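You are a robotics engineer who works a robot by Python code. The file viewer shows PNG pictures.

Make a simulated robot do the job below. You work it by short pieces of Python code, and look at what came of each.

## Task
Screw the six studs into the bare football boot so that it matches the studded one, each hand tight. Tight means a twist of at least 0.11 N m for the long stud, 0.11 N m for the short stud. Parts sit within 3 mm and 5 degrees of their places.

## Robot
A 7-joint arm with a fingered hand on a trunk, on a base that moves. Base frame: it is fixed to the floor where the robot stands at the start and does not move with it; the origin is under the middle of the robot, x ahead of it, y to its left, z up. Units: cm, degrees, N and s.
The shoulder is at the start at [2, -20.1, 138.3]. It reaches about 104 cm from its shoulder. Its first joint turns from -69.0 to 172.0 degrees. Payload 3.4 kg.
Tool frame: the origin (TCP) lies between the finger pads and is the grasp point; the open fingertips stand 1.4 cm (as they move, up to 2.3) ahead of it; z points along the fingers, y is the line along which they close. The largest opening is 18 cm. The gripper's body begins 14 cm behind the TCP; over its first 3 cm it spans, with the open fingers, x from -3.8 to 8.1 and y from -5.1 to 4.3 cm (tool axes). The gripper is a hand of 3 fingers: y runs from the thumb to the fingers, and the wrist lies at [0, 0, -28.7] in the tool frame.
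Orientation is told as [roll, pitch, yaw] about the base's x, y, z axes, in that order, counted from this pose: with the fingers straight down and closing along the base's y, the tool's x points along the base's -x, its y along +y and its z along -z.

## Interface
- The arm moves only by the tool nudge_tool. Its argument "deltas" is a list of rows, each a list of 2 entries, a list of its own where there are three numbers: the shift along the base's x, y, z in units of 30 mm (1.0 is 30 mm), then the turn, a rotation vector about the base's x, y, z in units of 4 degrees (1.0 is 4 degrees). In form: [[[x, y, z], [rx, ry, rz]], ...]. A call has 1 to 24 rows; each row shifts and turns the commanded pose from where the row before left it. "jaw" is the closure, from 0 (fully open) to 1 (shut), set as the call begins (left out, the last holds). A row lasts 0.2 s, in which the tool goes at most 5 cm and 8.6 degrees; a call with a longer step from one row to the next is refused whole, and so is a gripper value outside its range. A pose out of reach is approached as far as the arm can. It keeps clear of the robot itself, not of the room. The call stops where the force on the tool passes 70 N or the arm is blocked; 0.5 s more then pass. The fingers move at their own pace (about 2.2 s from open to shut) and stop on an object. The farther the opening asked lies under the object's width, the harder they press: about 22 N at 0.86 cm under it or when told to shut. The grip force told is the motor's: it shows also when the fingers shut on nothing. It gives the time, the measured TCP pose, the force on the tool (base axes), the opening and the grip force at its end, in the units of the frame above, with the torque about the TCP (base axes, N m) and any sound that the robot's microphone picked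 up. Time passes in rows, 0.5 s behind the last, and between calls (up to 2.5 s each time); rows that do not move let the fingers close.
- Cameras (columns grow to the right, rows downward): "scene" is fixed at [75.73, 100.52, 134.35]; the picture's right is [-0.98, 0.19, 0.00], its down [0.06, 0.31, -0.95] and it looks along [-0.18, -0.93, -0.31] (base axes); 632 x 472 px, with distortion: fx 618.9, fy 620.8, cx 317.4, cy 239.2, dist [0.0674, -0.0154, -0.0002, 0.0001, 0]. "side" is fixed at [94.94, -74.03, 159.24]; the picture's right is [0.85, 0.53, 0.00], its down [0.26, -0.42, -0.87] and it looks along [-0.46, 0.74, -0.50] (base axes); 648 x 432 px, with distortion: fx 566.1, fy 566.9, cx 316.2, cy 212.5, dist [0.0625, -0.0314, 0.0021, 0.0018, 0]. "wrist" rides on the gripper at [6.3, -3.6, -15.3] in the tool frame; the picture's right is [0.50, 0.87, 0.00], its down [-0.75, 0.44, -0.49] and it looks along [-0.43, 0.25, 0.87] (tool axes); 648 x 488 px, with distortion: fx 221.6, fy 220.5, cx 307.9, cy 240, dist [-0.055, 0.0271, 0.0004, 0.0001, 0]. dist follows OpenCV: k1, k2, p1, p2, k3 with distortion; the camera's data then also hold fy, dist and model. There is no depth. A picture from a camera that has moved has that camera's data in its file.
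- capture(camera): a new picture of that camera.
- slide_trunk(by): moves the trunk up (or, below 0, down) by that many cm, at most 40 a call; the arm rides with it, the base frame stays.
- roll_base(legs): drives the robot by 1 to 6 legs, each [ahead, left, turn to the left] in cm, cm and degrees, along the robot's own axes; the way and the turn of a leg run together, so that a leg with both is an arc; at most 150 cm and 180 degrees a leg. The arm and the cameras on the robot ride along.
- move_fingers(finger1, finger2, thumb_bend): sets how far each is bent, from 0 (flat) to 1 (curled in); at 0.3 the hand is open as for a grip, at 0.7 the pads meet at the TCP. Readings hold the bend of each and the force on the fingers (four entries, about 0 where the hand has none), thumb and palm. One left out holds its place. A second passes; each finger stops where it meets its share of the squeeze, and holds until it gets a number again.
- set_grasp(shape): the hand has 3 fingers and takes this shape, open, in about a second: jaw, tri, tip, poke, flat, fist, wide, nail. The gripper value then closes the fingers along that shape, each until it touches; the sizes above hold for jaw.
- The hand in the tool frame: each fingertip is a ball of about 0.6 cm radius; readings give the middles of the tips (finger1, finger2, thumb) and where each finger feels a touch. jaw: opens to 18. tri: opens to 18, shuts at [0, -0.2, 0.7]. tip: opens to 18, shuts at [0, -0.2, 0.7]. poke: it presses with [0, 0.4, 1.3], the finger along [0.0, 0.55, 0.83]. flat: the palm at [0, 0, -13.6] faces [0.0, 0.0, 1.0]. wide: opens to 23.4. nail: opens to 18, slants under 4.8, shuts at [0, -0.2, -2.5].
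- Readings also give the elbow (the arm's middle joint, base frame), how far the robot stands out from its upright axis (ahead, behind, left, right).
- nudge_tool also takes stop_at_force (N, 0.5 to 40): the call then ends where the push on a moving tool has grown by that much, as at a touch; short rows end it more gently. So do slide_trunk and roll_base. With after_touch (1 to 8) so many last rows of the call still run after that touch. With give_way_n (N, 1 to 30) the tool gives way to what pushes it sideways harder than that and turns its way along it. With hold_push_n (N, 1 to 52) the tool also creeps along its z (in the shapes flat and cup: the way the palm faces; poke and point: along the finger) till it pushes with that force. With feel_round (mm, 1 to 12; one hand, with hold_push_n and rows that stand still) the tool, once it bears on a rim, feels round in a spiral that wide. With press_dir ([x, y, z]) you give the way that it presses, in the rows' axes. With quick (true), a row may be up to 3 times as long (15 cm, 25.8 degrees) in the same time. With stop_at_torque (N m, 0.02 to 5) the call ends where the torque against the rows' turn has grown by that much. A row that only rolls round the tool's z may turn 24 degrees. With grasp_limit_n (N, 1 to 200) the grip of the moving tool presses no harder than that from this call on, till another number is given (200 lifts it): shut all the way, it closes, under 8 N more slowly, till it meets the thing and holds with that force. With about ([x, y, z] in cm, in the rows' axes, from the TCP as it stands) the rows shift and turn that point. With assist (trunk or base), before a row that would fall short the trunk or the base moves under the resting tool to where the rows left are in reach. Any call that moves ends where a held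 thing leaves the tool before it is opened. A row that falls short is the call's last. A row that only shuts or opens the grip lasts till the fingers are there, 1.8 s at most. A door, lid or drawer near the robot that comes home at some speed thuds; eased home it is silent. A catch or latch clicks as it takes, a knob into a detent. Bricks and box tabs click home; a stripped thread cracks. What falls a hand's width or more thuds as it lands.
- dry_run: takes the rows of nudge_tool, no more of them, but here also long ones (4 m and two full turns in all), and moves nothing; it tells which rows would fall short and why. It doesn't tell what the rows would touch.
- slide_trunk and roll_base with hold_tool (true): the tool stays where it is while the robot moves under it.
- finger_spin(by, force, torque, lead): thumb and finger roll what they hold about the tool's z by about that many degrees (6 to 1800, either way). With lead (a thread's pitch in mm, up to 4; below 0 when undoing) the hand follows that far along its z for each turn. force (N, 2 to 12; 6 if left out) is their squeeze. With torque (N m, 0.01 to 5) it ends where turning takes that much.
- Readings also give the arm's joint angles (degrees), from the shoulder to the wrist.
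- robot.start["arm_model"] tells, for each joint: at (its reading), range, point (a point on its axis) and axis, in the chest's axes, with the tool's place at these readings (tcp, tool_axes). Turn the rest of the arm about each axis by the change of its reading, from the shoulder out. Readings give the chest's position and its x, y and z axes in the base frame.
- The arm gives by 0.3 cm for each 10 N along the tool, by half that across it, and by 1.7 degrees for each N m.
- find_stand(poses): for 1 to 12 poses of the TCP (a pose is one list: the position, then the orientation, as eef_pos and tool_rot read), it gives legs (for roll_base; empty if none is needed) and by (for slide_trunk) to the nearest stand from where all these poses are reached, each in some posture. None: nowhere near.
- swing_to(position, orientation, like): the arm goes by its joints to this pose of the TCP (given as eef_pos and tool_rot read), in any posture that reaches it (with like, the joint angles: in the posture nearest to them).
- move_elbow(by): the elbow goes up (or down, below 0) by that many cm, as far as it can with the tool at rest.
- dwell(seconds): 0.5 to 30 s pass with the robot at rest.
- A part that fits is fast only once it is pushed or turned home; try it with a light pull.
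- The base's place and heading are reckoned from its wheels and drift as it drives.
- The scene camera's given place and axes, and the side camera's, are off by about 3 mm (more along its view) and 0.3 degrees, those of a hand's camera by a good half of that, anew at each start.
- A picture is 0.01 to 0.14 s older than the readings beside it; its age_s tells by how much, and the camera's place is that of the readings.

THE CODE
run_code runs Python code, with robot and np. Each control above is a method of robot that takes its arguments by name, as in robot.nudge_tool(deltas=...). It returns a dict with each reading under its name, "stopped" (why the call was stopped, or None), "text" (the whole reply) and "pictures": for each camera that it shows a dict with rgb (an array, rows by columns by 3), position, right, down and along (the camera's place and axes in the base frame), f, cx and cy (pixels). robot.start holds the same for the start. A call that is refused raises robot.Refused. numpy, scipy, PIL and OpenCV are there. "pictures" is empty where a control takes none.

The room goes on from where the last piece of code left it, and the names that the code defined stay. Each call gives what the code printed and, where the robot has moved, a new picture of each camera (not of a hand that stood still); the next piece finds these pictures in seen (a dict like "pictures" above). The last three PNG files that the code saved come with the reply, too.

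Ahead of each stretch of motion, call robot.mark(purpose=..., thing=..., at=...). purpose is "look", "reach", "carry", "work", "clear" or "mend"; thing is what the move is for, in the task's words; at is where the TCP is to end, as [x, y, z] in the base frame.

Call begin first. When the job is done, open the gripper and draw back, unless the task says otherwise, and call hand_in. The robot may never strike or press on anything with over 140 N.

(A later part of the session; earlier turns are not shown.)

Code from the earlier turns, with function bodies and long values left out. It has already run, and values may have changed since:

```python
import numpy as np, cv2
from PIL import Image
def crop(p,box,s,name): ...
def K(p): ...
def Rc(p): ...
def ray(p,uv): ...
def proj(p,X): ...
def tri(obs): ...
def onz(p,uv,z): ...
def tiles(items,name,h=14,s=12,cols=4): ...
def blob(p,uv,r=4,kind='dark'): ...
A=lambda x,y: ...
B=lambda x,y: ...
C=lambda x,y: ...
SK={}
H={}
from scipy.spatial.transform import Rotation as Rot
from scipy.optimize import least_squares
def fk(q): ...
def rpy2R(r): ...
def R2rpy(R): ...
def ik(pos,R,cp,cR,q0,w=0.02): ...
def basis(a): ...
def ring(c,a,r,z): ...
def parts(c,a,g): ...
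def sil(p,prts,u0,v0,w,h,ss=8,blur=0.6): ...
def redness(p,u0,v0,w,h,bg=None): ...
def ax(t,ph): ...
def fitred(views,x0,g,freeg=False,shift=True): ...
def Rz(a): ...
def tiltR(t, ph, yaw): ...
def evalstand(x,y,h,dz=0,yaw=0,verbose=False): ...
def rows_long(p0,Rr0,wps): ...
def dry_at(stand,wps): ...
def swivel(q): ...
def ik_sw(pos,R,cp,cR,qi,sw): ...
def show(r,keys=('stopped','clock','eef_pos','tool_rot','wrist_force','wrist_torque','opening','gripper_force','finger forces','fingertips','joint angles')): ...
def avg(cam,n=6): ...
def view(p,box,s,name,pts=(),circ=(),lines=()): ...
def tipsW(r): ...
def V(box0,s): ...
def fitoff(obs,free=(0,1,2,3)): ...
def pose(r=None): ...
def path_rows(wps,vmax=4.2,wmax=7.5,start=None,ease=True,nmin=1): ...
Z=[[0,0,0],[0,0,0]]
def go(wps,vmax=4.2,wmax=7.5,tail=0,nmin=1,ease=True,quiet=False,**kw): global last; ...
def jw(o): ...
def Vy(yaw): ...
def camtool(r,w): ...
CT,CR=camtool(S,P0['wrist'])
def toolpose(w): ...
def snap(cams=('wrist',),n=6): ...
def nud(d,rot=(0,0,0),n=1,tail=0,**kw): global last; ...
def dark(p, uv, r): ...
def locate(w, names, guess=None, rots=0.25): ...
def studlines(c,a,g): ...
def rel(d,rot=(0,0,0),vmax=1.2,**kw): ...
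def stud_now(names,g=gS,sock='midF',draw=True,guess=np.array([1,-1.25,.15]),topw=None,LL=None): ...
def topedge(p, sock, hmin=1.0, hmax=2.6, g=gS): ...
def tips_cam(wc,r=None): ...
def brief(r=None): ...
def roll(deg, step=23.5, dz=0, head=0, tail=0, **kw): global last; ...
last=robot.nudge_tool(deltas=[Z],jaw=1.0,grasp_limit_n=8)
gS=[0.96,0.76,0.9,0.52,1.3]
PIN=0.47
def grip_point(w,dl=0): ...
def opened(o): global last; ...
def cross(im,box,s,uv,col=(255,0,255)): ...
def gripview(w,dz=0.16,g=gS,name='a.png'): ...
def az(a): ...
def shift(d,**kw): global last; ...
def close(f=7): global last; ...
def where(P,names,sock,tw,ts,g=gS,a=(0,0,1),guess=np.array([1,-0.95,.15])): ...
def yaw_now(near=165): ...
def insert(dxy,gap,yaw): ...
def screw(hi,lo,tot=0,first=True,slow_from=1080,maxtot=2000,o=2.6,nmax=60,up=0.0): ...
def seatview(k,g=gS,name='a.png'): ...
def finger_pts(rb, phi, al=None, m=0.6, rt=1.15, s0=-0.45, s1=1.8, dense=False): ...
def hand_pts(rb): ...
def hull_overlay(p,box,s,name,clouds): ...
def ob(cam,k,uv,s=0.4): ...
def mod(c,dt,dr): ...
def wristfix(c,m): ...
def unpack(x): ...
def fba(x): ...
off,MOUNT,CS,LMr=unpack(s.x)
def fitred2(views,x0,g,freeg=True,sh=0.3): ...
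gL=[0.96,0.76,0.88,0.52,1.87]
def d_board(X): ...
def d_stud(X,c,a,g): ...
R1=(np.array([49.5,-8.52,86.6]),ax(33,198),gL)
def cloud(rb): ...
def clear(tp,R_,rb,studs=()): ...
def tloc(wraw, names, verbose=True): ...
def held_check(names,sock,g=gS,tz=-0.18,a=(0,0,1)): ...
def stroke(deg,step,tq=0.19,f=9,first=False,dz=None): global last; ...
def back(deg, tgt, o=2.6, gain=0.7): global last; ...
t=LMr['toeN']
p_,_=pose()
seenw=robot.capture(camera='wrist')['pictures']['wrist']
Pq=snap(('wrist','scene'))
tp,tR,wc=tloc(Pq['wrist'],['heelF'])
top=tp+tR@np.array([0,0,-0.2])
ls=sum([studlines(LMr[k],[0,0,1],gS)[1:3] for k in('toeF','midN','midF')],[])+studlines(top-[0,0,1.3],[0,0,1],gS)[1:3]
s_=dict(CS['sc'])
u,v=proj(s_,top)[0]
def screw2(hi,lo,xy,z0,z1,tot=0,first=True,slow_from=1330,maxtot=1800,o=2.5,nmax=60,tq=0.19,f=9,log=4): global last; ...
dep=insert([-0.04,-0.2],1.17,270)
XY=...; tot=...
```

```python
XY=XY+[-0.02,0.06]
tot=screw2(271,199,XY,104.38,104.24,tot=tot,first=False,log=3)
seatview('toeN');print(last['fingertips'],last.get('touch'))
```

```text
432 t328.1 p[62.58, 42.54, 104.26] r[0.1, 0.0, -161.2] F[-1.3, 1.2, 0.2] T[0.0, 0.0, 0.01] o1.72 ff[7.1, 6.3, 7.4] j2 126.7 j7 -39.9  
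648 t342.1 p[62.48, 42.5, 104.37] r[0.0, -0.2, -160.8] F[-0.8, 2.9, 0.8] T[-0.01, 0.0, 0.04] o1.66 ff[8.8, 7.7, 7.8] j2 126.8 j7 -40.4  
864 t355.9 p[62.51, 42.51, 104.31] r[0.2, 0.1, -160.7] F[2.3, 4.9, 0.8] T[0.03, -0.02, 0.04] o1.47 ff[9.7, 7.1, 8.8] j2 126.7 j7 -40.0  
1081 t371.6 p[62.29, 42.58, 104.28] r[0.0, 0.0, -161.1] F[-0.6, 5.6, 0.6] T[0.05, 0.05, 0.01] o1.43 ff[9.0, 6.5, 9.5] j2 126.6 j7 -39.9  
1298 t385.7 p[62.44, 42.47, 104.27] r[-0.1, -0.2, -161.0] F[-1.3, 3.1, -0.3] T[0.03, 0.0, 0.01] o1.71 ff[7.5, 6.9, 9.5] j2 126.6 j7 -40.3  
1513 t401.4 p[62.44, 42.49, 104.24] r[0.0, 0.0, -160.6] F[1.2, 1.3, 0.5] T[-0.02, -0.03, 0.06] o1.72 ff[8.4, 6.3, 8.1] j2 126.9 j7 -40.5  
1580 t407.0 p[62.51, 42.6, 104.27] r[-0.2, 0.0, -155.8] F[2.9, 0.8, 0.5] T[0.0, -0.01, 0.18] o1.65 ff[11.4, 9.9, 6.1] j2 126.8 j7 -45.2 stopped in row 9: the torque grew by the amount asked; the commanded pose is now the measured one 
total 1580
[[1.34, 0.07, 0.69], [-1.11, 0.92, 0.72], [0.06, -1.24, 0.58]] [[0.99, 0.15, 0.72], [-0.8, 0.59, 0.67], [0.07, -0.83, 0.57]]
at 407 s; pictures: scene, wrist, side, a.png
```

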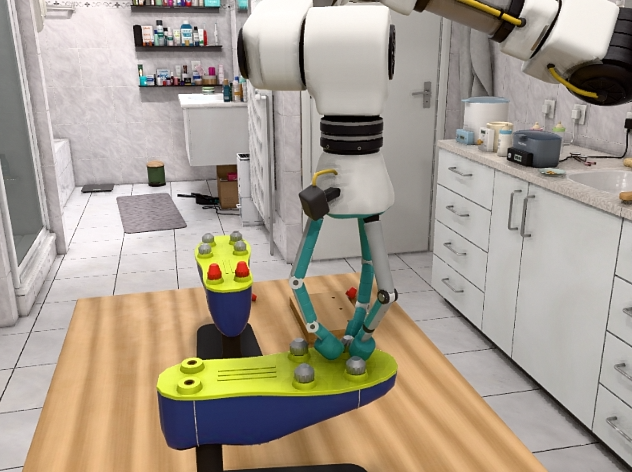

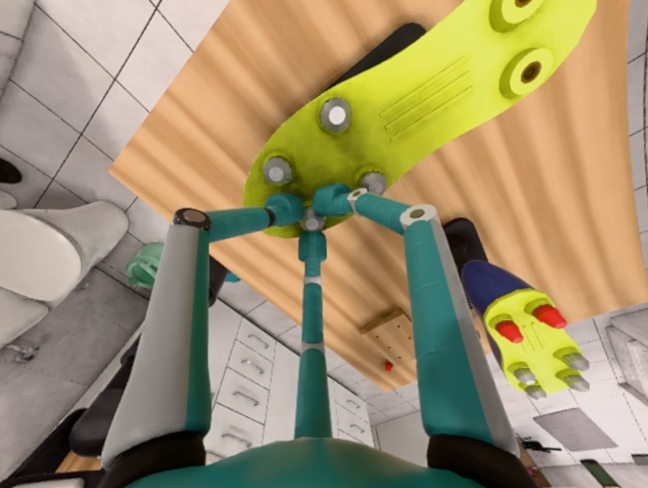

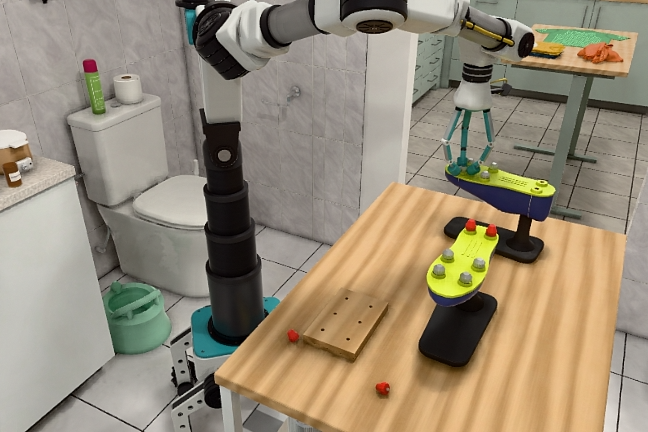

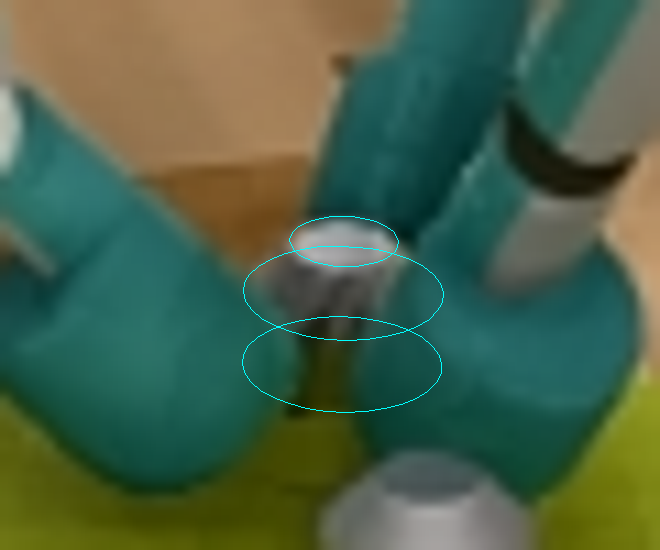

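```python
def grasp_pose(S_,hg,t,ph,yaw):
    R_=tiltR(t,ph,yaw);c=S_[0]+S_[1]*hg;return c-R_[:,2]*0.72,R_
for hg in (0.6,1.2,1.4):
  for t in (33,25):
    print('hg',hg,'tilt',t)
    for yaw in (85,95,105,115,125,135):
        tp,R_=grasp_pose(R1,hg,t,198,yaw+120);rb=1.75 if hg<1 else 1.55
        print('   ',yaw,[clear(*grasp_pose(R1,hg,t,198,yaw+k),rb,[R1]) for k in(0,120,240)])
print(last['joint angles'])
```

```text
hg 0.6 tilt 33
    85 [[-1.18, -0.08, 0.32], [-1.18, -0.15, 0.32], [-1.08, -0.15, 0.32]]
    95 [[-1.01, -0.22, 0.32], [-1.01, -0.28, 0.32], [-0.91, -0.28, 0.32]]
    105 [[-0.83, -0.34, 0.32], [-0.83, -0.32, 0.32], [-0.74, -0.32, 0.32]]
    115 [[-0.91, -0.34, 0.32], [-0.81, -0.36, 0.32], [-0.91, -0.36, 0.32]]
    125 [[-1.09, -0.21, 0.32], [-0.98, -0.34, 0.32], [-1.09, -0.34, 0.32]]
    135 [[-1.24, -0.22, 0.32], [-1.14, -0.27, 0.32], [-1.24, -0.27, 0.32]]
hg 0.6 tilt 25
    85 [[-0.93, -0.28, 0.32], [-0.93, -0.26, 0.31], [-0.83, -0.26, 0.31]]
    95 [[-0.8, -0.43, 0.32], [-0.8, -0.46, 0.31], [-0.71, -0.46, 0.31]]
    105 [[-0.66, -0.53, 0.32], [-0.66, -0.61, 0.31], [-0.56, -0.61, 0.31]]
    115 [[-0.72, -0.55, 0.32], [-0.62, -0.59, 0.31], [-0.72, -0.59, 0.31]]
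    125 [[-0.85, -0.54, 0.32], [-0.76, -0.55, 0.31], [-0.85, -0.55, 0.31]]
    135 [[-0.97, -0.39, 0.32], [-0.87, -0.49, 0.31], [-0.97, -0.49, 0.31]]
hg 1.2 tilt 33
    85 [[-0.6, 0.25, 0.27], [-0.6, 0.15, 0.27], [-0.5, 0.15, 0.27]]
    95 [[-0.44, 0.07, 0.27], [-0.44, 0.06, 0.27], [-0.34, 0.06, 0.27]]
    105 [[-0.27, 0.06, 0.27], [-0.27, 0.05, 0.27], [-0.18, 0.05, 0.27]]
    115 [[-0.34, 0.13, 0.27], [-0.25, 0.04, 0.27], [-0.34, 0.04, 0.27]]
    125 [[-0.51, 0.22, 0.27], [-0.4, 0.05, 0.27], [-0.51, 0.05, 0.27]]
    135 [[-0.65, 0.27, 0.27], [-0.55, 0.19, 0.27], [-0.65, 0.19, 0.27]]
hg 1.2 tilt 25
    85 [[-0.36, -0.03, 0.19], [-0.36, 0.02, 0.17], [-0.27, 0.02, 0.17]]
    95 [[-0.25, -0.09, 0.19], [-0.25, -0.1, 0.17], [-0.15, -0.1, 0.17]]
    105 [[-0.11, -0.14, 0.19], [-0.11, -0.22, 0.17], [-0.02, -0.22, 0.17]]
    115 [[-0.17, -0.15, 0.19], [-0.07, -0.17, 0.17], [-0.17, -0.17, 0.17]]
    125 [[-0.3, -0.08, 0.19], [-0.2, -0.14, 0.17], [-0.3, -0.14, 0.17]]
    135 [[-0.4, 0.03, 0.19], [-0.31, -0.04, 0.18], [-0.4, -0.04, 0.17]]
hg 1.4 tilt 33
    85 [[-0.43, 0.39, 0.39], [-0.43, 0.3, 0.39], [-0.33, 0.3, 0.39]]
    95 [[-0.28, 0.26, 0.39], [-0.28, 0.22, 0.39], [-0.17, 0.22, 0.39]]
    105 [[-0.11, 0.26, 0.39], [-0.11, 0.22, 0.39], [-0.02, 0.22, 0.39]]
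    115 [[-0.18, 0.31, 0.39], [-0.08, 0.21, 0.39], [-0.18, 0.21, 0.39]]
    125 [[-0.34, 0.41, 0.39], [-0.24, 0.25, 0.39], [-0.34, 0.25, 0.39]]
    135 [[-0.48, 0.47, 0.39], [-0.38, 0.36, 0.39], [-0.48, 0.36, 0.39]]
hg 1.4 tilt 25
    85 [[-0.2, 0.15, 0.28], [-0.2, 0.13, 0.27], [-0.1, 0.13, 0.27]]
    95 [[-0.08, 0.04, 0.27], [-0.08, -0.04, 0.26], [0.02, -0.04, 0.26]]
    105 [[0.06, 0.03, 0.27], [0.06, -0.12, 0.26], [0.15, -0.12, 0.26]]
    115 [[-0.0, 0.02, 0.27], [0.1, -0.06, 0.26], [-0.0, -0.06, 0.26]]
    125 [[-0.13, 0.05, 0.27], [-0.03, 0.03, 0.27], [-0.13, 0.03, 0.26]]
    135 [[-0.24, 0.21, 0.28], [-0.14, 0.11, 0.28], [-0.24, 0.11, 0.27]]
[-49.9, 126.8, 34.6, 93.2, -67.1, 68.9, -45.2]
at 407 s; pictures: none, as the robot has not moved
```

```python
def dry(wps):
    p_,R_=pose();r=robot.dry_run(deltas=rows_long(p_,R_,wps));return r['text'].split('\nfingertips')[0]
hF=LMr['heelF']
for yaw in (228,108):
    tp,R_=grasp_pose(R1,1.3,33,198,yaw);a=-R_[:,2];p_,_=pose()
    w=[(p_+[0,0,3],Vy(204)),([57,25,108],tiltR(10,198,204+(yaw-204)*.4)),([49,0,98],tiltR(25,198,204+(yaw-204)*.8)),(tp+a*4,R_),(tp,R_),(tp+a*3,R_),([52,5,102],tiltR(15,198,yaw)),([66,35,111],Vy(yaw/2+118)),(hF+[0,0,4],Vy(235)),(hF+[0,0,2],Vy(235)),(hF+[0,0,2],Vy(130)),(hF+[0,0,2],Vy(40)),(hF+[0,0,2],Vy(170)),(hF+[0,0,2],Vy(295))]
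    print(yaw,dry(w))
```

```text
228 every row is in reach
108 every row is in reach
at 407 s; pictures: scene, wrist, side
```

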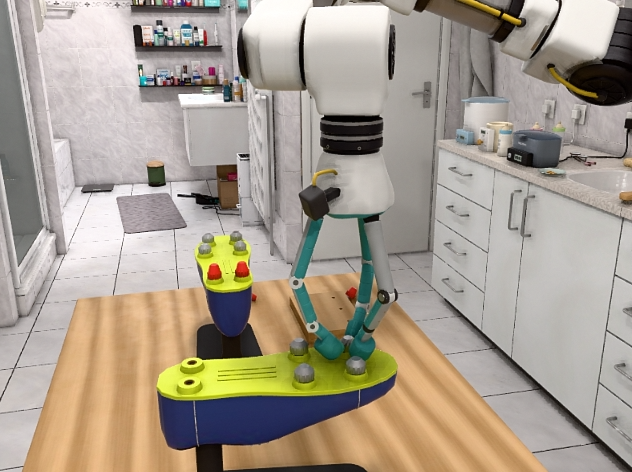

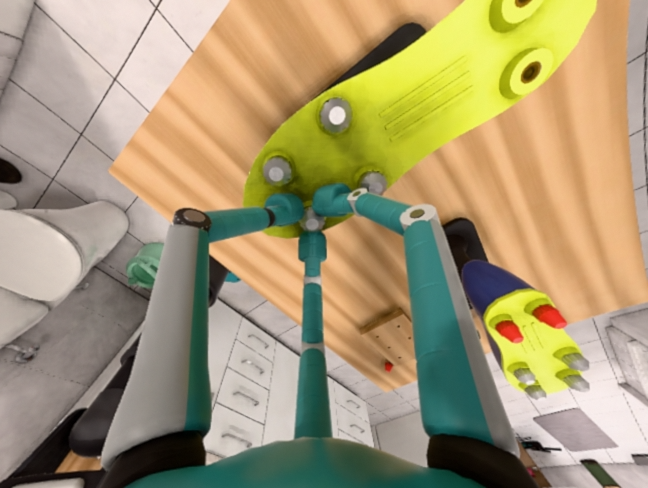

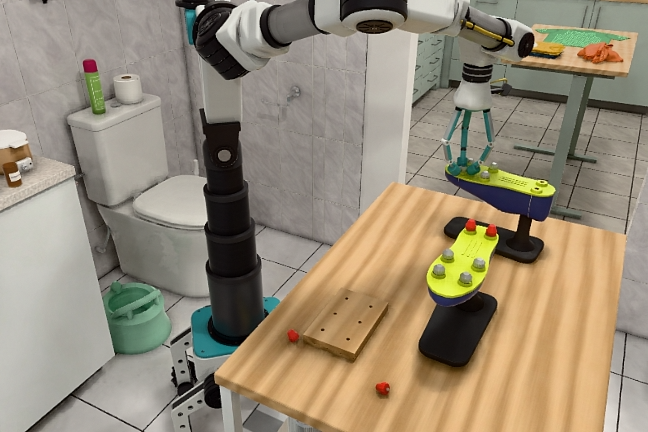

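```python
robot.mark(purpose="clear",thing="short stud",at=[62.5,42.5,107])
opened(2.5);brief()
yaw=228;tpg,Rg=grasp_pose(R1,1.3,33,198,yaw);a=-Rg[:,2];p_,_=pose()
robot.mark(purpose="reach",thing="long stud",at=[float(x) for x in tpg])
go([(p_+[0,0,3],Vy(204)),([57,25,108],tiltR(10,198,214)),([49,0,99],tiltR(26,198,223)),(tpg+a*6,Rg),(tpg+a*3,Rg)],quiet=True);brief();print(last['joint angles'],last['elbow'])
Pq=snap(('wrist',));print({k:proj(wristfix(Pq['wrist'],MOUNT),LMr[k])[0].round() for k in H})
```

```text
t408.5 p[62.35, 42.77, 104.24] r[-0.3, 0.0, -155.4] F[1.1, -0.1, -0.3] T[-0.02, 0.02, -0.01] o2.42 ff[0.1, 0.0, 0.0] j2 126.8 j7 -45.7  
t413.4 p[47.02, -9.49, 90.83] r[18.1, 28.3, -127.6] F[-0.2, 0.5, -1.2] T[-0.02, -0.02, -0.02] o2.43 ff[0.0, 0.0, 0.0] j2 -1.9 j7 -158.9  
[-48.0, -1.9, 86.5, 119.7, -109.2, 79.7, -158.9] [-0.15, -3.51, 105.18]
{'h1': array([344., 152.]), 'h2': array([329.,  90.]), 'h3': array([312.,  16.]), 'h4': array([383., 138.]), 'h5': array([373.,  82.]), 'h6': array([361.,  14.])}
at 413 s; pictures: scene, wrist, side
```

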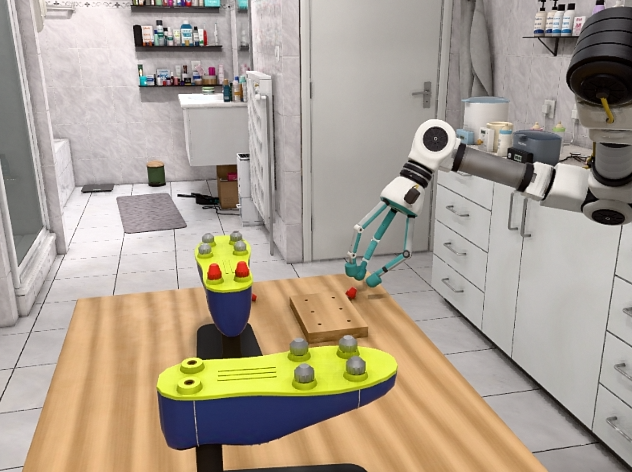

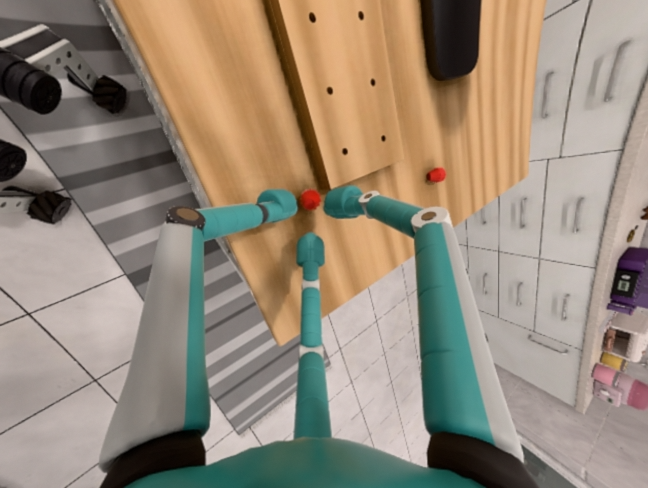

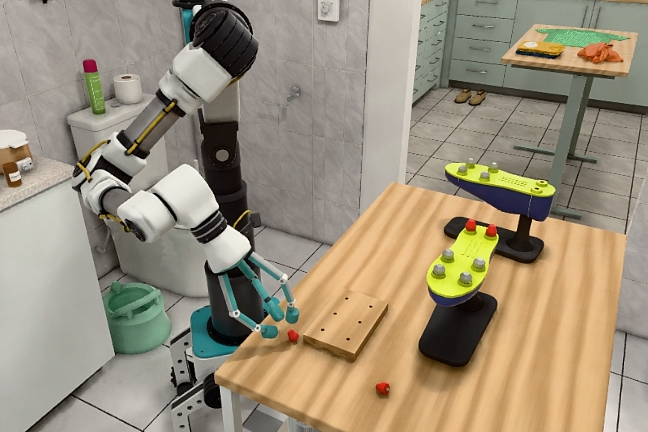

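```python
tp,tR,wc=tloc(Pq['wrist'],['h1','h2','h3','h4','h5','h6']);WR1=wc
def redmask(p,u0,v0,w_,h_):
    a=p['rgb'][v0:v0+h_,u0:u0+w_].astype(float)
    # linear mix between the red and its surroundings
    e=(a[...,0]-1.75*a[...,1])/(a[...,0]+10);return np.clip((e+0.12)/0.52,0,1)
def fitred3(views,x0,g,tilt=None,z=None,sh=0.3):
    D=[(p,int(uv[0])-hx,int(uv[1])-hy,2*hx+1,2*hy+1) for p,uv,(hx,hy) in views];M=[redmask(*d) for d in D]
    def f(x):
        pr=parts(x[:3],ax(x[3],x[4]),g);out=[]
        for i,(p,u0,v0,w_,h_) in enumerate(D):
            du=x[5+2*i:7+2*i];out.append((sil(p,pr,u0+du[0],v0+du[1],w_,h_,blur=0.5)-M[i]).ravel())
        out.append(x[5:]/sh*0.7)
        if tilt: out.append([(x[3]-tilt)/2])
        if z: out.append([(x[2]-z)/0.05])
        return np.concatenate(out)
    x=np.r_[x0,np.zeros(2*len(D))];st=np.r_[[0.03]*3,2,2,[0.2]*2*len(D)]
    def J(x): return np.array([(f(x+np.eye(len(x))[i]*st[i])-f(x-np.eye(len(x))[i]*st[i]))/(2*st[i]) for i in range(len(x))]).T
    s=least_squares(f,x,jac=J,x_scale=st,max_nfev=25);return s.x,s.cost
x1,c=fitred3([(wc,(309,199),(13,13)),(CS['w4'],(508,223),(24,17)),(CS['w2'],(475,207),(20,14)),(CS['sd'],(293,336),(9,9)),(CS['sc'],(351,293),(9,9))],[49.5,-8.5,86.6,33,198],gL);print(x1.round(2),c)
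ims=[view(wc,(290,180,330,220),14,None,lines=studlines(x1[:3],ax(*x1[3:5]),gL)),view(CS['w4'],(483,202,533,242),14,None,lines=studlines(x1[:3],ax(*x1[3:5]),gL))]
o=Image.new('RGB',(560+700,560));o.paste(ims[0],(0,0));o.paste(ims[1],(560,0));o.save('a.png')
```

```text
tool [46.83 -9.6  90.92] [  18.2   28.2 -127.5] corr [-0.11 -0.04  0.09  0.09 -0.03  0.03] res [-0.2  0.4  0.1  0.   0.1  0.  -0.  -0.1  0.1 -0.1 -0.1 -0.1]
[ 49.66  -8.61  86.49  30.54 191.23  -0.    -0.22  -0.03   0.16   0.11  -0.43   0.05   0.01  -0.09  -0.22] 22.183721604924905
at 413 s; pictures: a.png
```

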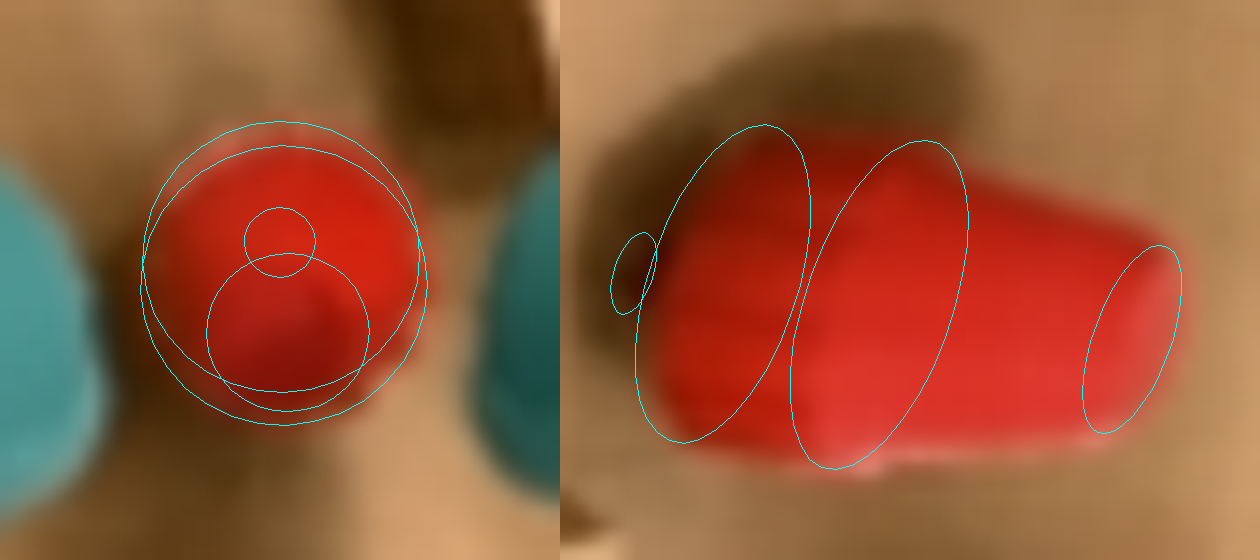

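```python
a=ax(33.5,191);c0=np.array([49.66,-8.6,86.57]);top=c0+1.87*a
print(proj(wc,top),proj(wc,c0+0.76*a))
R1=(c0,a,gL)
tpg,Rg=grasp_pose(R1,1.28,33.5,191,224);p_,_=pose();e=p_-tp
print(tpg,clear(tpg,Rg,1.6,[R1]))
go([(tpg+a*1.6+e,Rg),(tpg+e,Rg)],vmax=0.5,quiet=True,stop_at_force=2.5,jaw=jw(2.1));brief()
Pq=snap(('wrist','scene','side'));tp,tR,wc=tloc(Pq['wrist'],['h1','h2','h4','h5']);print(tR.T@(c0+1.28*a-tp),tR.T@a)
view(wc,(280,190,340,250),12,'a.png',lines=studlines(tp+tR@np.array([0,0,0.72+1.28]),-tR[:,2],gL)[:3])
```

```text
[[309.418871   203.65032531]] [[309.73002401 200.14908727]]
[48.5764073  -8.81062908 88.23777164] [-0.18, -0.03, 0.36]
t415.6 p[48.76, -8.78, 88.02] r[19.8, 27.5, -131.1] F[0.3, -0.5, -0.4] T[-0.02, 0.0, -0.01] o2.03 ff[0.0, 0.0, 0.1] j2 -2.8 j7 -154.7  
tool [48.55 -8.87 88.29] [  19.6   27.4 -131.1] corr [-0.1   0.03  0.1   0.08 -0.01  0.01] res [-0.1  0.4  0.1 -0.1 -0.1 -0.1  0.1 -0. ]
[ 0.03795746 -0.04152411  0.78477806] [-0.00281655 -0.0046896  -0.9999214 ]
at 416 s; pictures: scene, wrist, side, a.png
```

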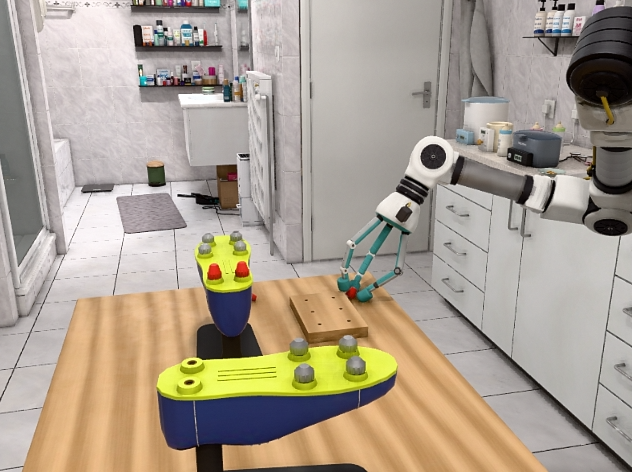

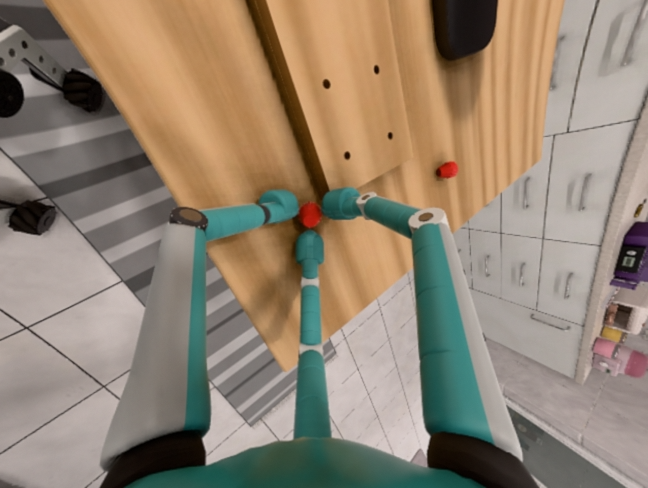

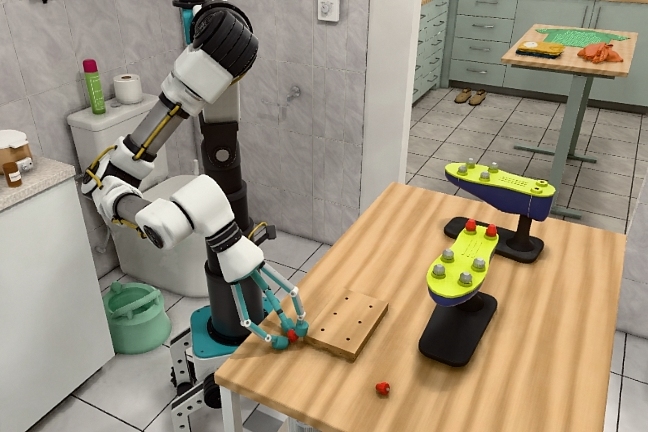

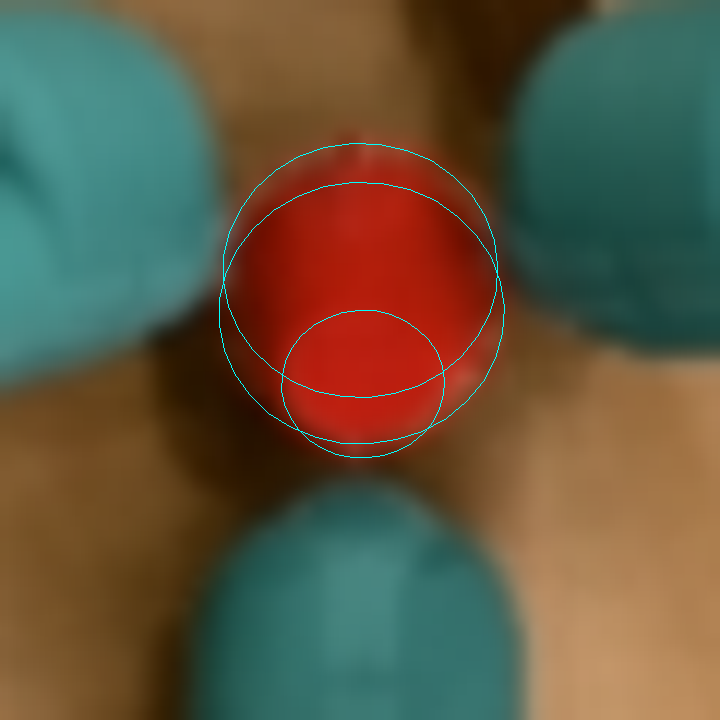

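```python
close(7);print(last['gripper_force'],last.get('mean force'))
Pq=snap(('wrist',));tp,tR,wc=tloc(Pq['wrist'],['h1','h2','h4','h5'])
view(wc,(280,190,340,250),10,'a.png',lines=studlines(tp+tR@np.array([0,0,0.72+1.33]),-tR[:,2],gL)[:3])
```

```text
t416.6 p[48.77, -8.78, 88.03] r[19.8, 27.5, -131.1] F[-0.3, 0.4, -0.4] T[-0.03, 0.02, 0.01] o1.2 ff[5.9, 5.6, 5.7] j2 -2.8 j7 -154.7  
[[1.18, 0.69, 0.69], [-1.02, 0.52, 0.73], [0.03, -1.1, 0.7]] [[0.81, 0.42, 0.73], [-0.67, 0.46, 0.77], [0.03, -0.76, 0.83]]
7.0 [-0.17, -0.19, 0.04]
tool [48.59 -8.9  88.25] [  19.6   27.4 -131. ] corr [-0.06  0.01  0.05  0.05  0.    0.02] res [-0.1  0.4  0.1 -0.1 -0.  -0.2  0.   0. ]
at 417 s; pictures: scene, wrist, side, a.png
```

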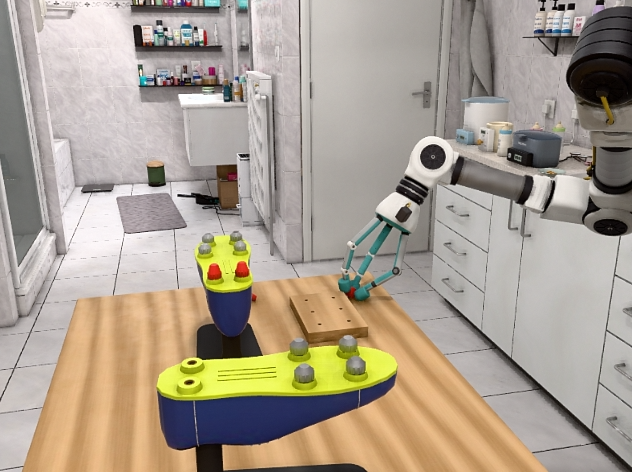

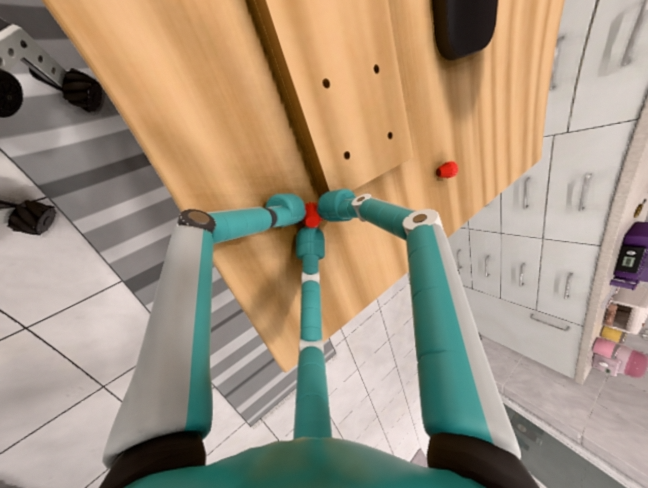

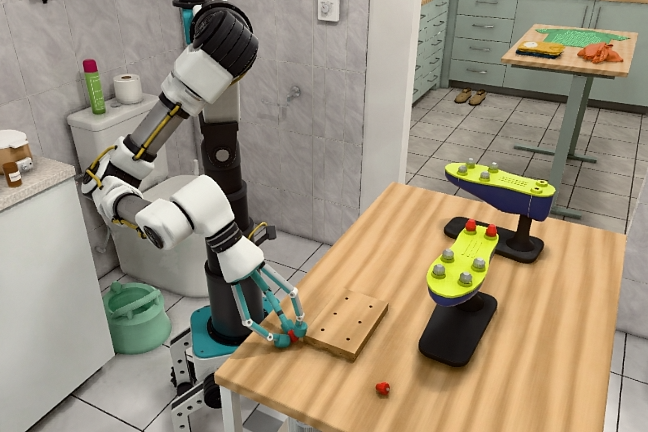

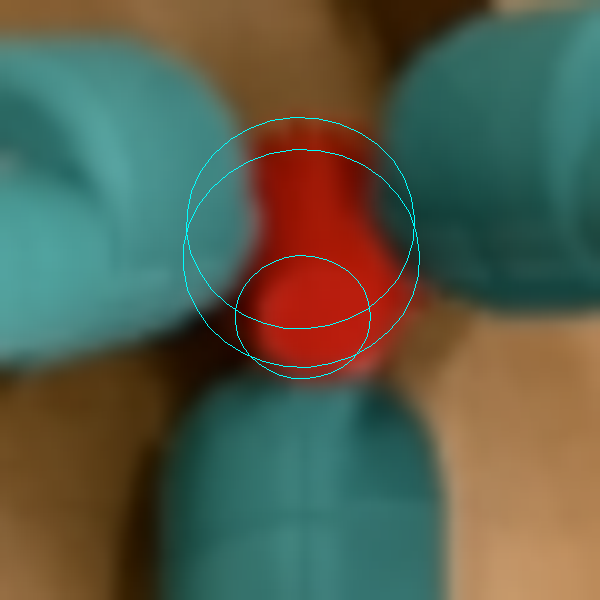

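```python
t=LMr['heelF']
robot.mark(purpose="carry",thing="long stud",at=[t[0],t[1],105.3])
p_,R_=pose();w0=Pq['wrist']
go([(p_+[-0.6,-0.1,2.6],R_)],vmax=1.2,quiet=True);brief();print(last.get('touch'))
w1=avg('wrist');m0=redmask(w0,295,195,32,40);m1=redmask(w1,295,195,32,40);yy,xx=np.mgrid[:40,:32]
cen=lambda m:np.array([(m*xx).sum(),(m*yy).sum(),m.sum()**2])/m.sum()
print(cen(m0),cen(m1))
if np.abs(cen(m0)-cen(m1))[:2].max()<1.2 and last['opening']>0.9:
    go([([50,0,99],tiltR(22,191,226)),([58,20,108],tiltR(8,191,230)),([72,39,110.5],Vy(235)),([t[0],t[1],106.9],Vy(235))],quiet=True);brief();print(last.get('touch'),last['joint angles'])
    Pq=snap(('wrist','scene'));print({k:proj(wristfix(Pq['wrist'],MOUNT),LMr[k])[0].round() for k in SK})
    s_=dict(CS['sc']);s_['rgb']=Pq['scene']['rgb'];u,v=proj(s_,t)[0];view(s_,(u-25,v-45,u+25,v+10),14,'a.png',pts=[t])
    view(Pq['wrist'],(280,190,340,250),12,'b.png')
```

```text
t417.8 p[48.26, -8.85, 90.68] r[19.8, 27.5, -131.1] F[0.1, 0.3, -0.5] T[0.0, 0.02, 0.02] o1.2 ff[5.9, 5.7, 5.8] j2 -2.2 j7 -152.6  
[[0.84, 0.43, 0.83], [-0.6, 0.4, 0.8], [0.06, -0.74, 0.78]]
[ 15.75284067  20.93463157 374.32496983] [ 16.51322813  19.63629299 345.48862153]
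at 418 s; pictures: scene, wrist, side
```

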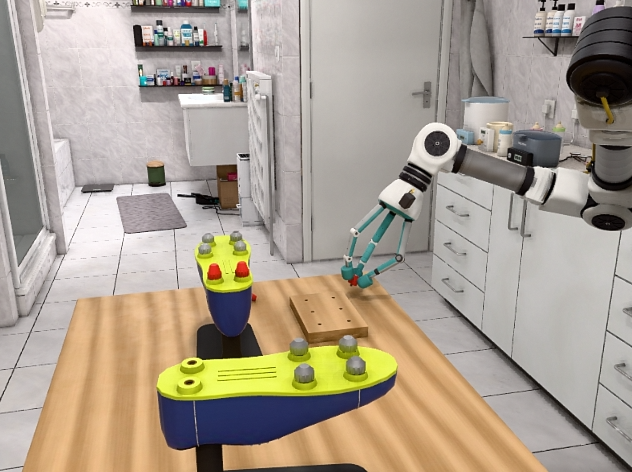

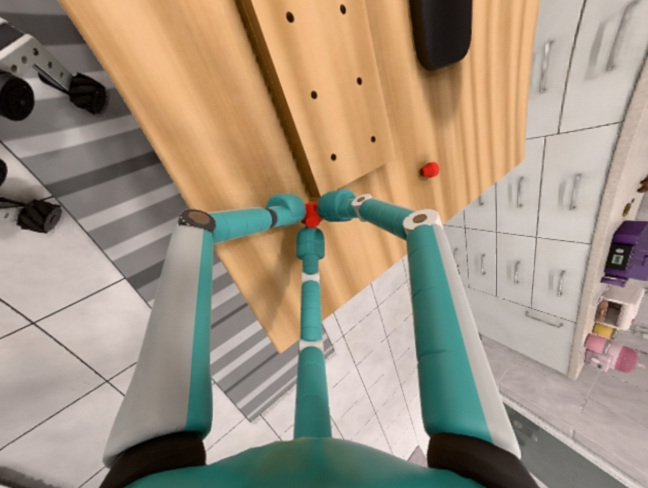

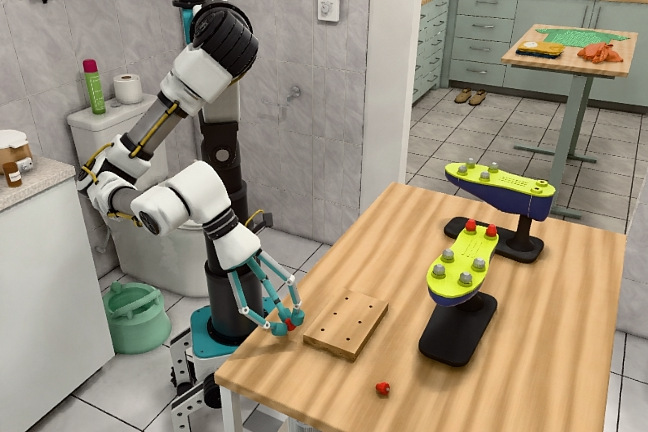

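```python
w1=avg('wrist')
a_=view(w0,(290,195,332,237),14,None);b_=view(w1,(290,195,332,237),14,None)
o=Image.new('RGB',(1176,588));o.paste(a_,(0,0));o.paste(b_,(588,0));o.save('a.png')
```

```text
at 418 s; pictures: a.png
```

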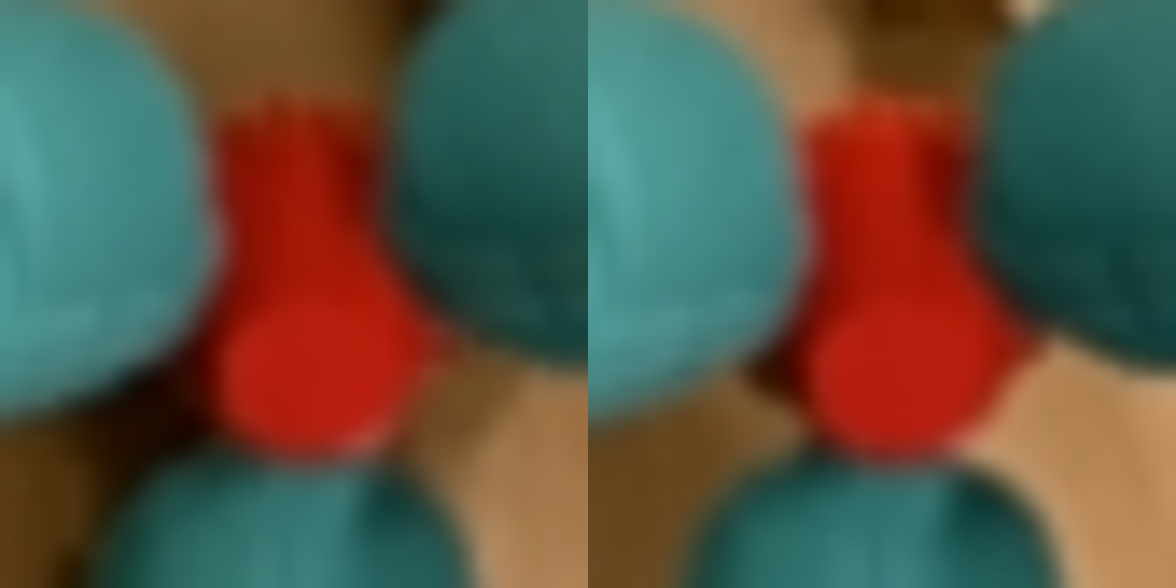

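```python
go([([50,0,99],tiltR(22,191,226)),([58,20,108],tiltR(8,191,230)),([72,39,110.5],Vy(235)),([t[0],t[1],106.9],Vy(235))],quiet=True);brief();print(last.get('touch'),last['joint angles'])
Pq=snap(('wrist','scene'));print({k:proj(wristfix(Pq['wrist'],MOUNT),LMr[k])[0].round() for k in SK})
s_=dict(CS['sc']);s_['rgb']=Pq['scene']['rgb'];u,v=proj(s_,t)[0];view(s_,(u-25,v-45,u+25,v+10),14,'a.png',pts=[t])
view(Pq['wrist'],(280,190,340,250),12,'b.png')
```

```text
t422.3 p[78.73, 45.97, 107.01] r[-0.2, 0.2, -124.9] F[-0.1, -0.2, 0.7] T[-0.01, 0.0, 0.04] o1.25 ff[5.6, 5.7, 5.3] j2 137.2 j7 -102.2  
[[0.77, 0.46, 0.77], [-0.75, 0.36, 0.96], [0.02, -0.66, 0.81]] [-66.3, 137.2, 43.8, 51.3, -57.8, 79.4, -102.2]
{'toeN': array([155., 250.]), 'toeF': array([138., 209.]), 'midN': array([204., 250.]), 'midF': array([190., 199.]), 'heelN': array([312., 241.]), 'heelF': array([311., 204.])}
at 422 s; pictures: scene, wrist, side, a.png, b.png
```

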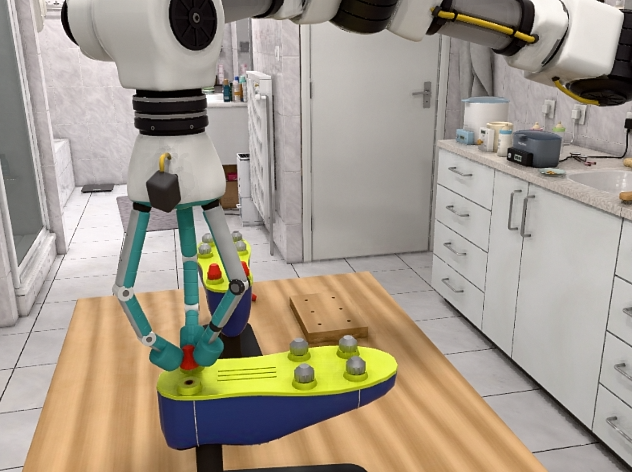

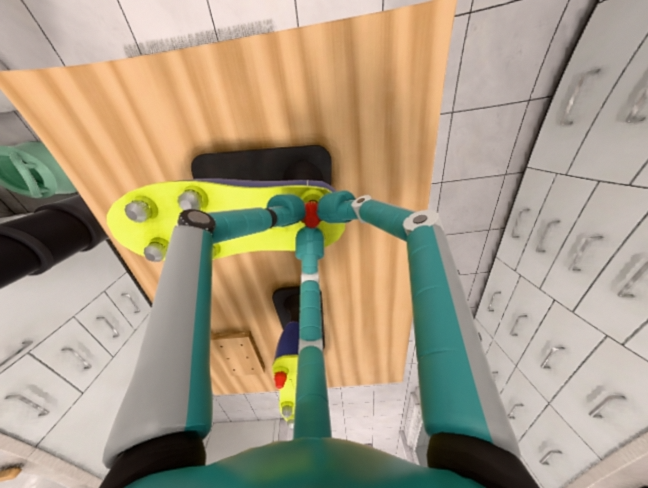

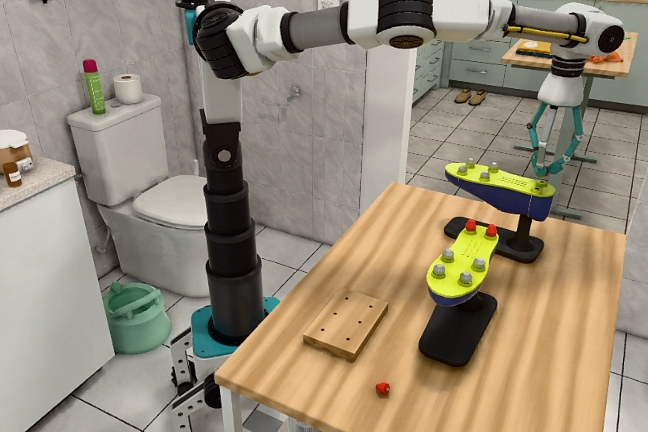

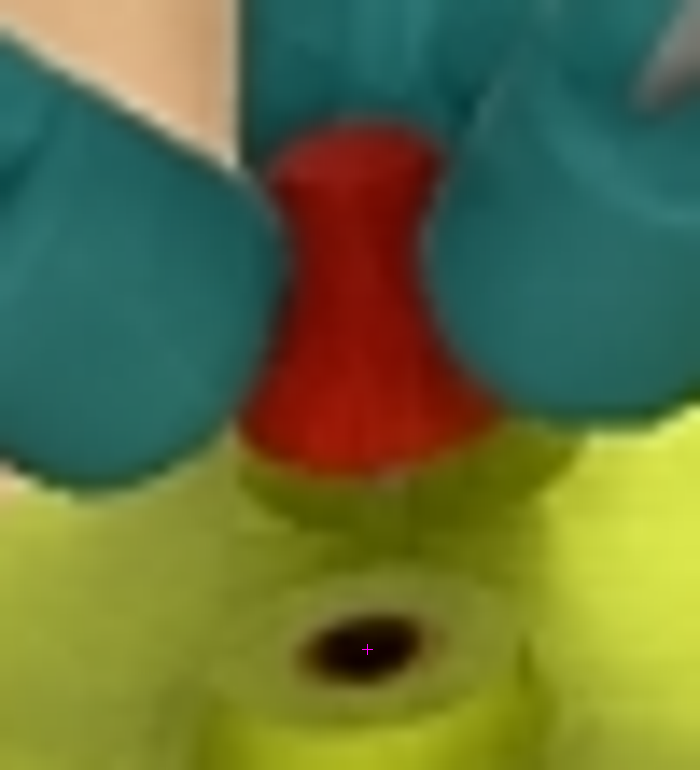

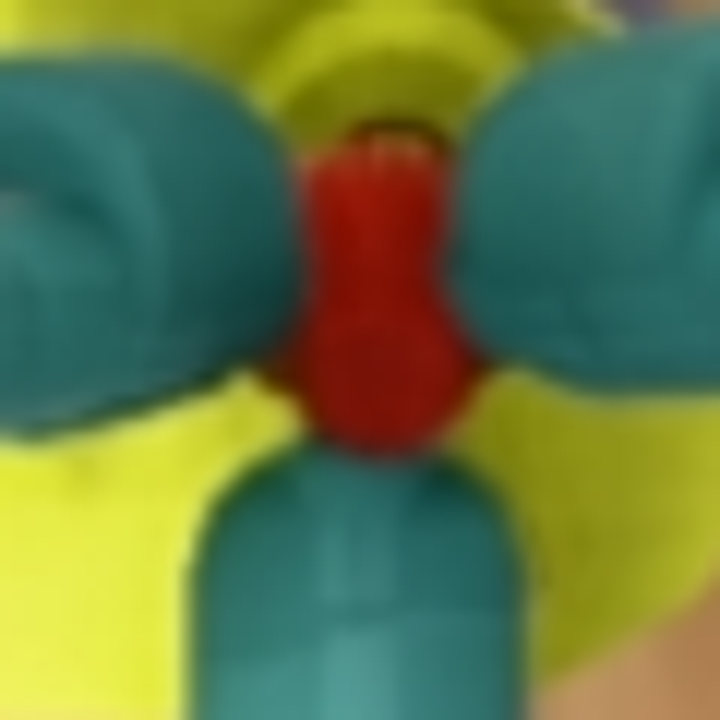

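```python
def wloc(wraw,obs):
    g=wristfix(wraw,MOUNT)
    f=lambda x:np.r_[np.concatenate([(proj(mod(g,x[:3],x[3:]),X)[0]-uv)/0.35 for X,uv in obs]),x[:3]/0.12,x[3:]/0.2]
    s=least_squares(f,np.zeros(6));c=mod(g,s.x[:3],s.x[3:]);print('corr',s.x.round(2),(s.fun[:-6]*.35).round(1))
    R_=Rc(c).T@(Rot.from_rotvec(MOUNT[3:],degrees=True).as_matrix()@CR).T;return c['position']-R_@(CT+MOUNT[:3]),R_,c
wc=wristfix(Pq['wrist'],MOUNT)
ls=sum([studlines(LMr[k],[0,0,1],gS)[1:3] for k in('toeF','toeN','midF')],[])
view(wc,(115,180,215,270),9,'b.png',lines=ls)
Ts=V((int(u-25),int(v-45)),14);Tw=V((280,190),12)
top,e_=tri([(wc,Tw(385,385)),(s_,Ts(358,156))]);print(top-t,e_)
def pair(wc,s_,c,a,g=gL,sock=None,name='a.png'):
    ls=studlines(c,a,g);u,v=proj(s_,c)[0];pts=[] if sock is None else [sock]
    A_=view(wc,(290,192,330,232),16,None,lines=ls,pts=pts);B_=view(s_,(u-20,v-24,u+20,v+16),16,None,lines=ls,pts=pts)
    o=Image.new('RGB',(1280,640));o.paste(A_,(0,0));o.paste(B_,(640,0));o.save(name)
def fitheld(top,feats):
    # feats: (camera, height along axis, uv)
    def f(x):
        a=np.array([x[3],x[4],1.]);a/=np.linalg.norm(a)
        return np.r_[np.concatenate([proj(p,x[:3]+a*h)[0]-np.array(uv) for p,h,uv in feats]),x[3:]*1.0]
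    s=least_squares(f,np.r_[top-[0,0,1.87],0,0]);a=np.r_[s.x[3:],1];return s.x[:3],a/np.linalg.norm(a),s.fun
c,a,res=fitheld(top,[(wc,1.87,Tw(385,385)),(s_,1.87,Ts(358,156)),(s_,-PIN,Ts(392,482)),(s_,0,Ts(378,402)),(wc,0,Tw(378,262))]);print(c-t,a,res.round(1),'pin',c-a*PIN-t)
pair(wc,s_,c,a,sock=t)
```

```text
[-0.09426767 -0.05584171  3.67386662] [0.07, 0.07]
[-0.14733837  0.03659639  1.81527624] [ 0.0377743  -0.04860709  0.99810343] [-0.7  0.1 -1.   0.1 -0.9 -0.5 -0.4  0.7 -1.3  0.2  0.  -0. ] pin [-0.16509229  0.05944172  1.34616763]
at 422 s; pictures: b.png, a.png
```

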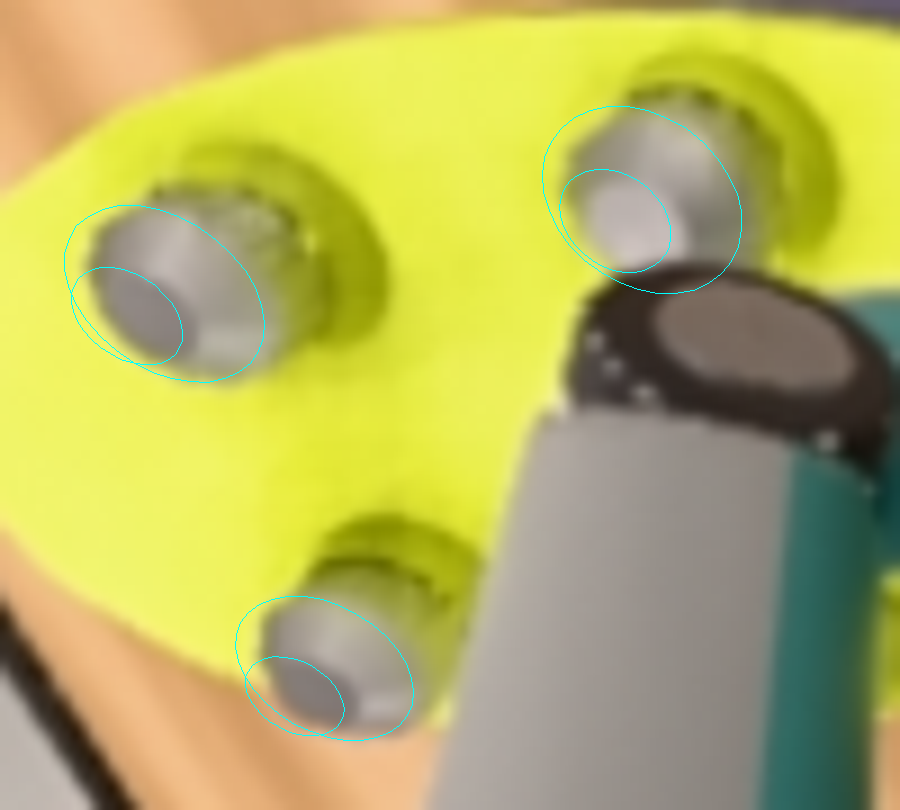

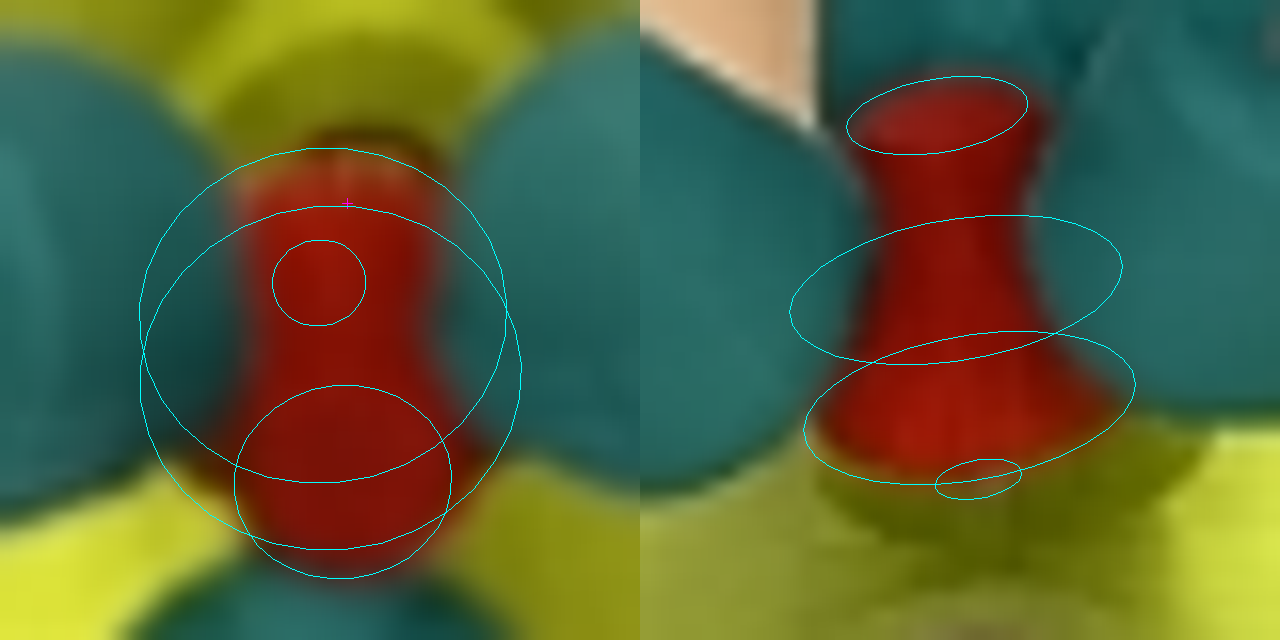

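```python
Tb=V((115,180),9);up=np.array([0,0,1.3])
tp,tR,wc=wloc(Pq['wrist'],[(LMr['toeF']+up,Tb(140,311)),(LMr['midF']+up,Tb(632,222)),(LMr['toeN']+up,Tb(311,689))])
c,a,res=fitheld(top,[(wc,1.87,Tw(385,386)),(s_,1.87,Ts(359,156)),(s_,-PIN,Ts(388,478)),(s_,0,Ts(376,402)),(wc,0,Tw(379,266))]);print(c-t,a,res.round(1),'pin',c-a*PIN-t,'tool',tp-t)
pair(wc,s_,c,a,sock=t)
```

```text
corr [-0.07  0.04  0.05 -0.06  0.12  0.05] [ 0.4  0.2 -0.2 -0.4 -0.2  0.3]
[-0.17235737  0.00297055  1.81274534] [ 0.01616308 -0.03555199  0.99923711] [-0.2  0.  -0.3 -0.  -0.4 -0.4  0.1  0.5 -0.4  0.   0.  -0. ] pin [-0.17995402  0.01967998  1.3431039 ] tool [-0.26517151 -0.04874938  3.80186483]
at 422 s; pictures: a.png
```

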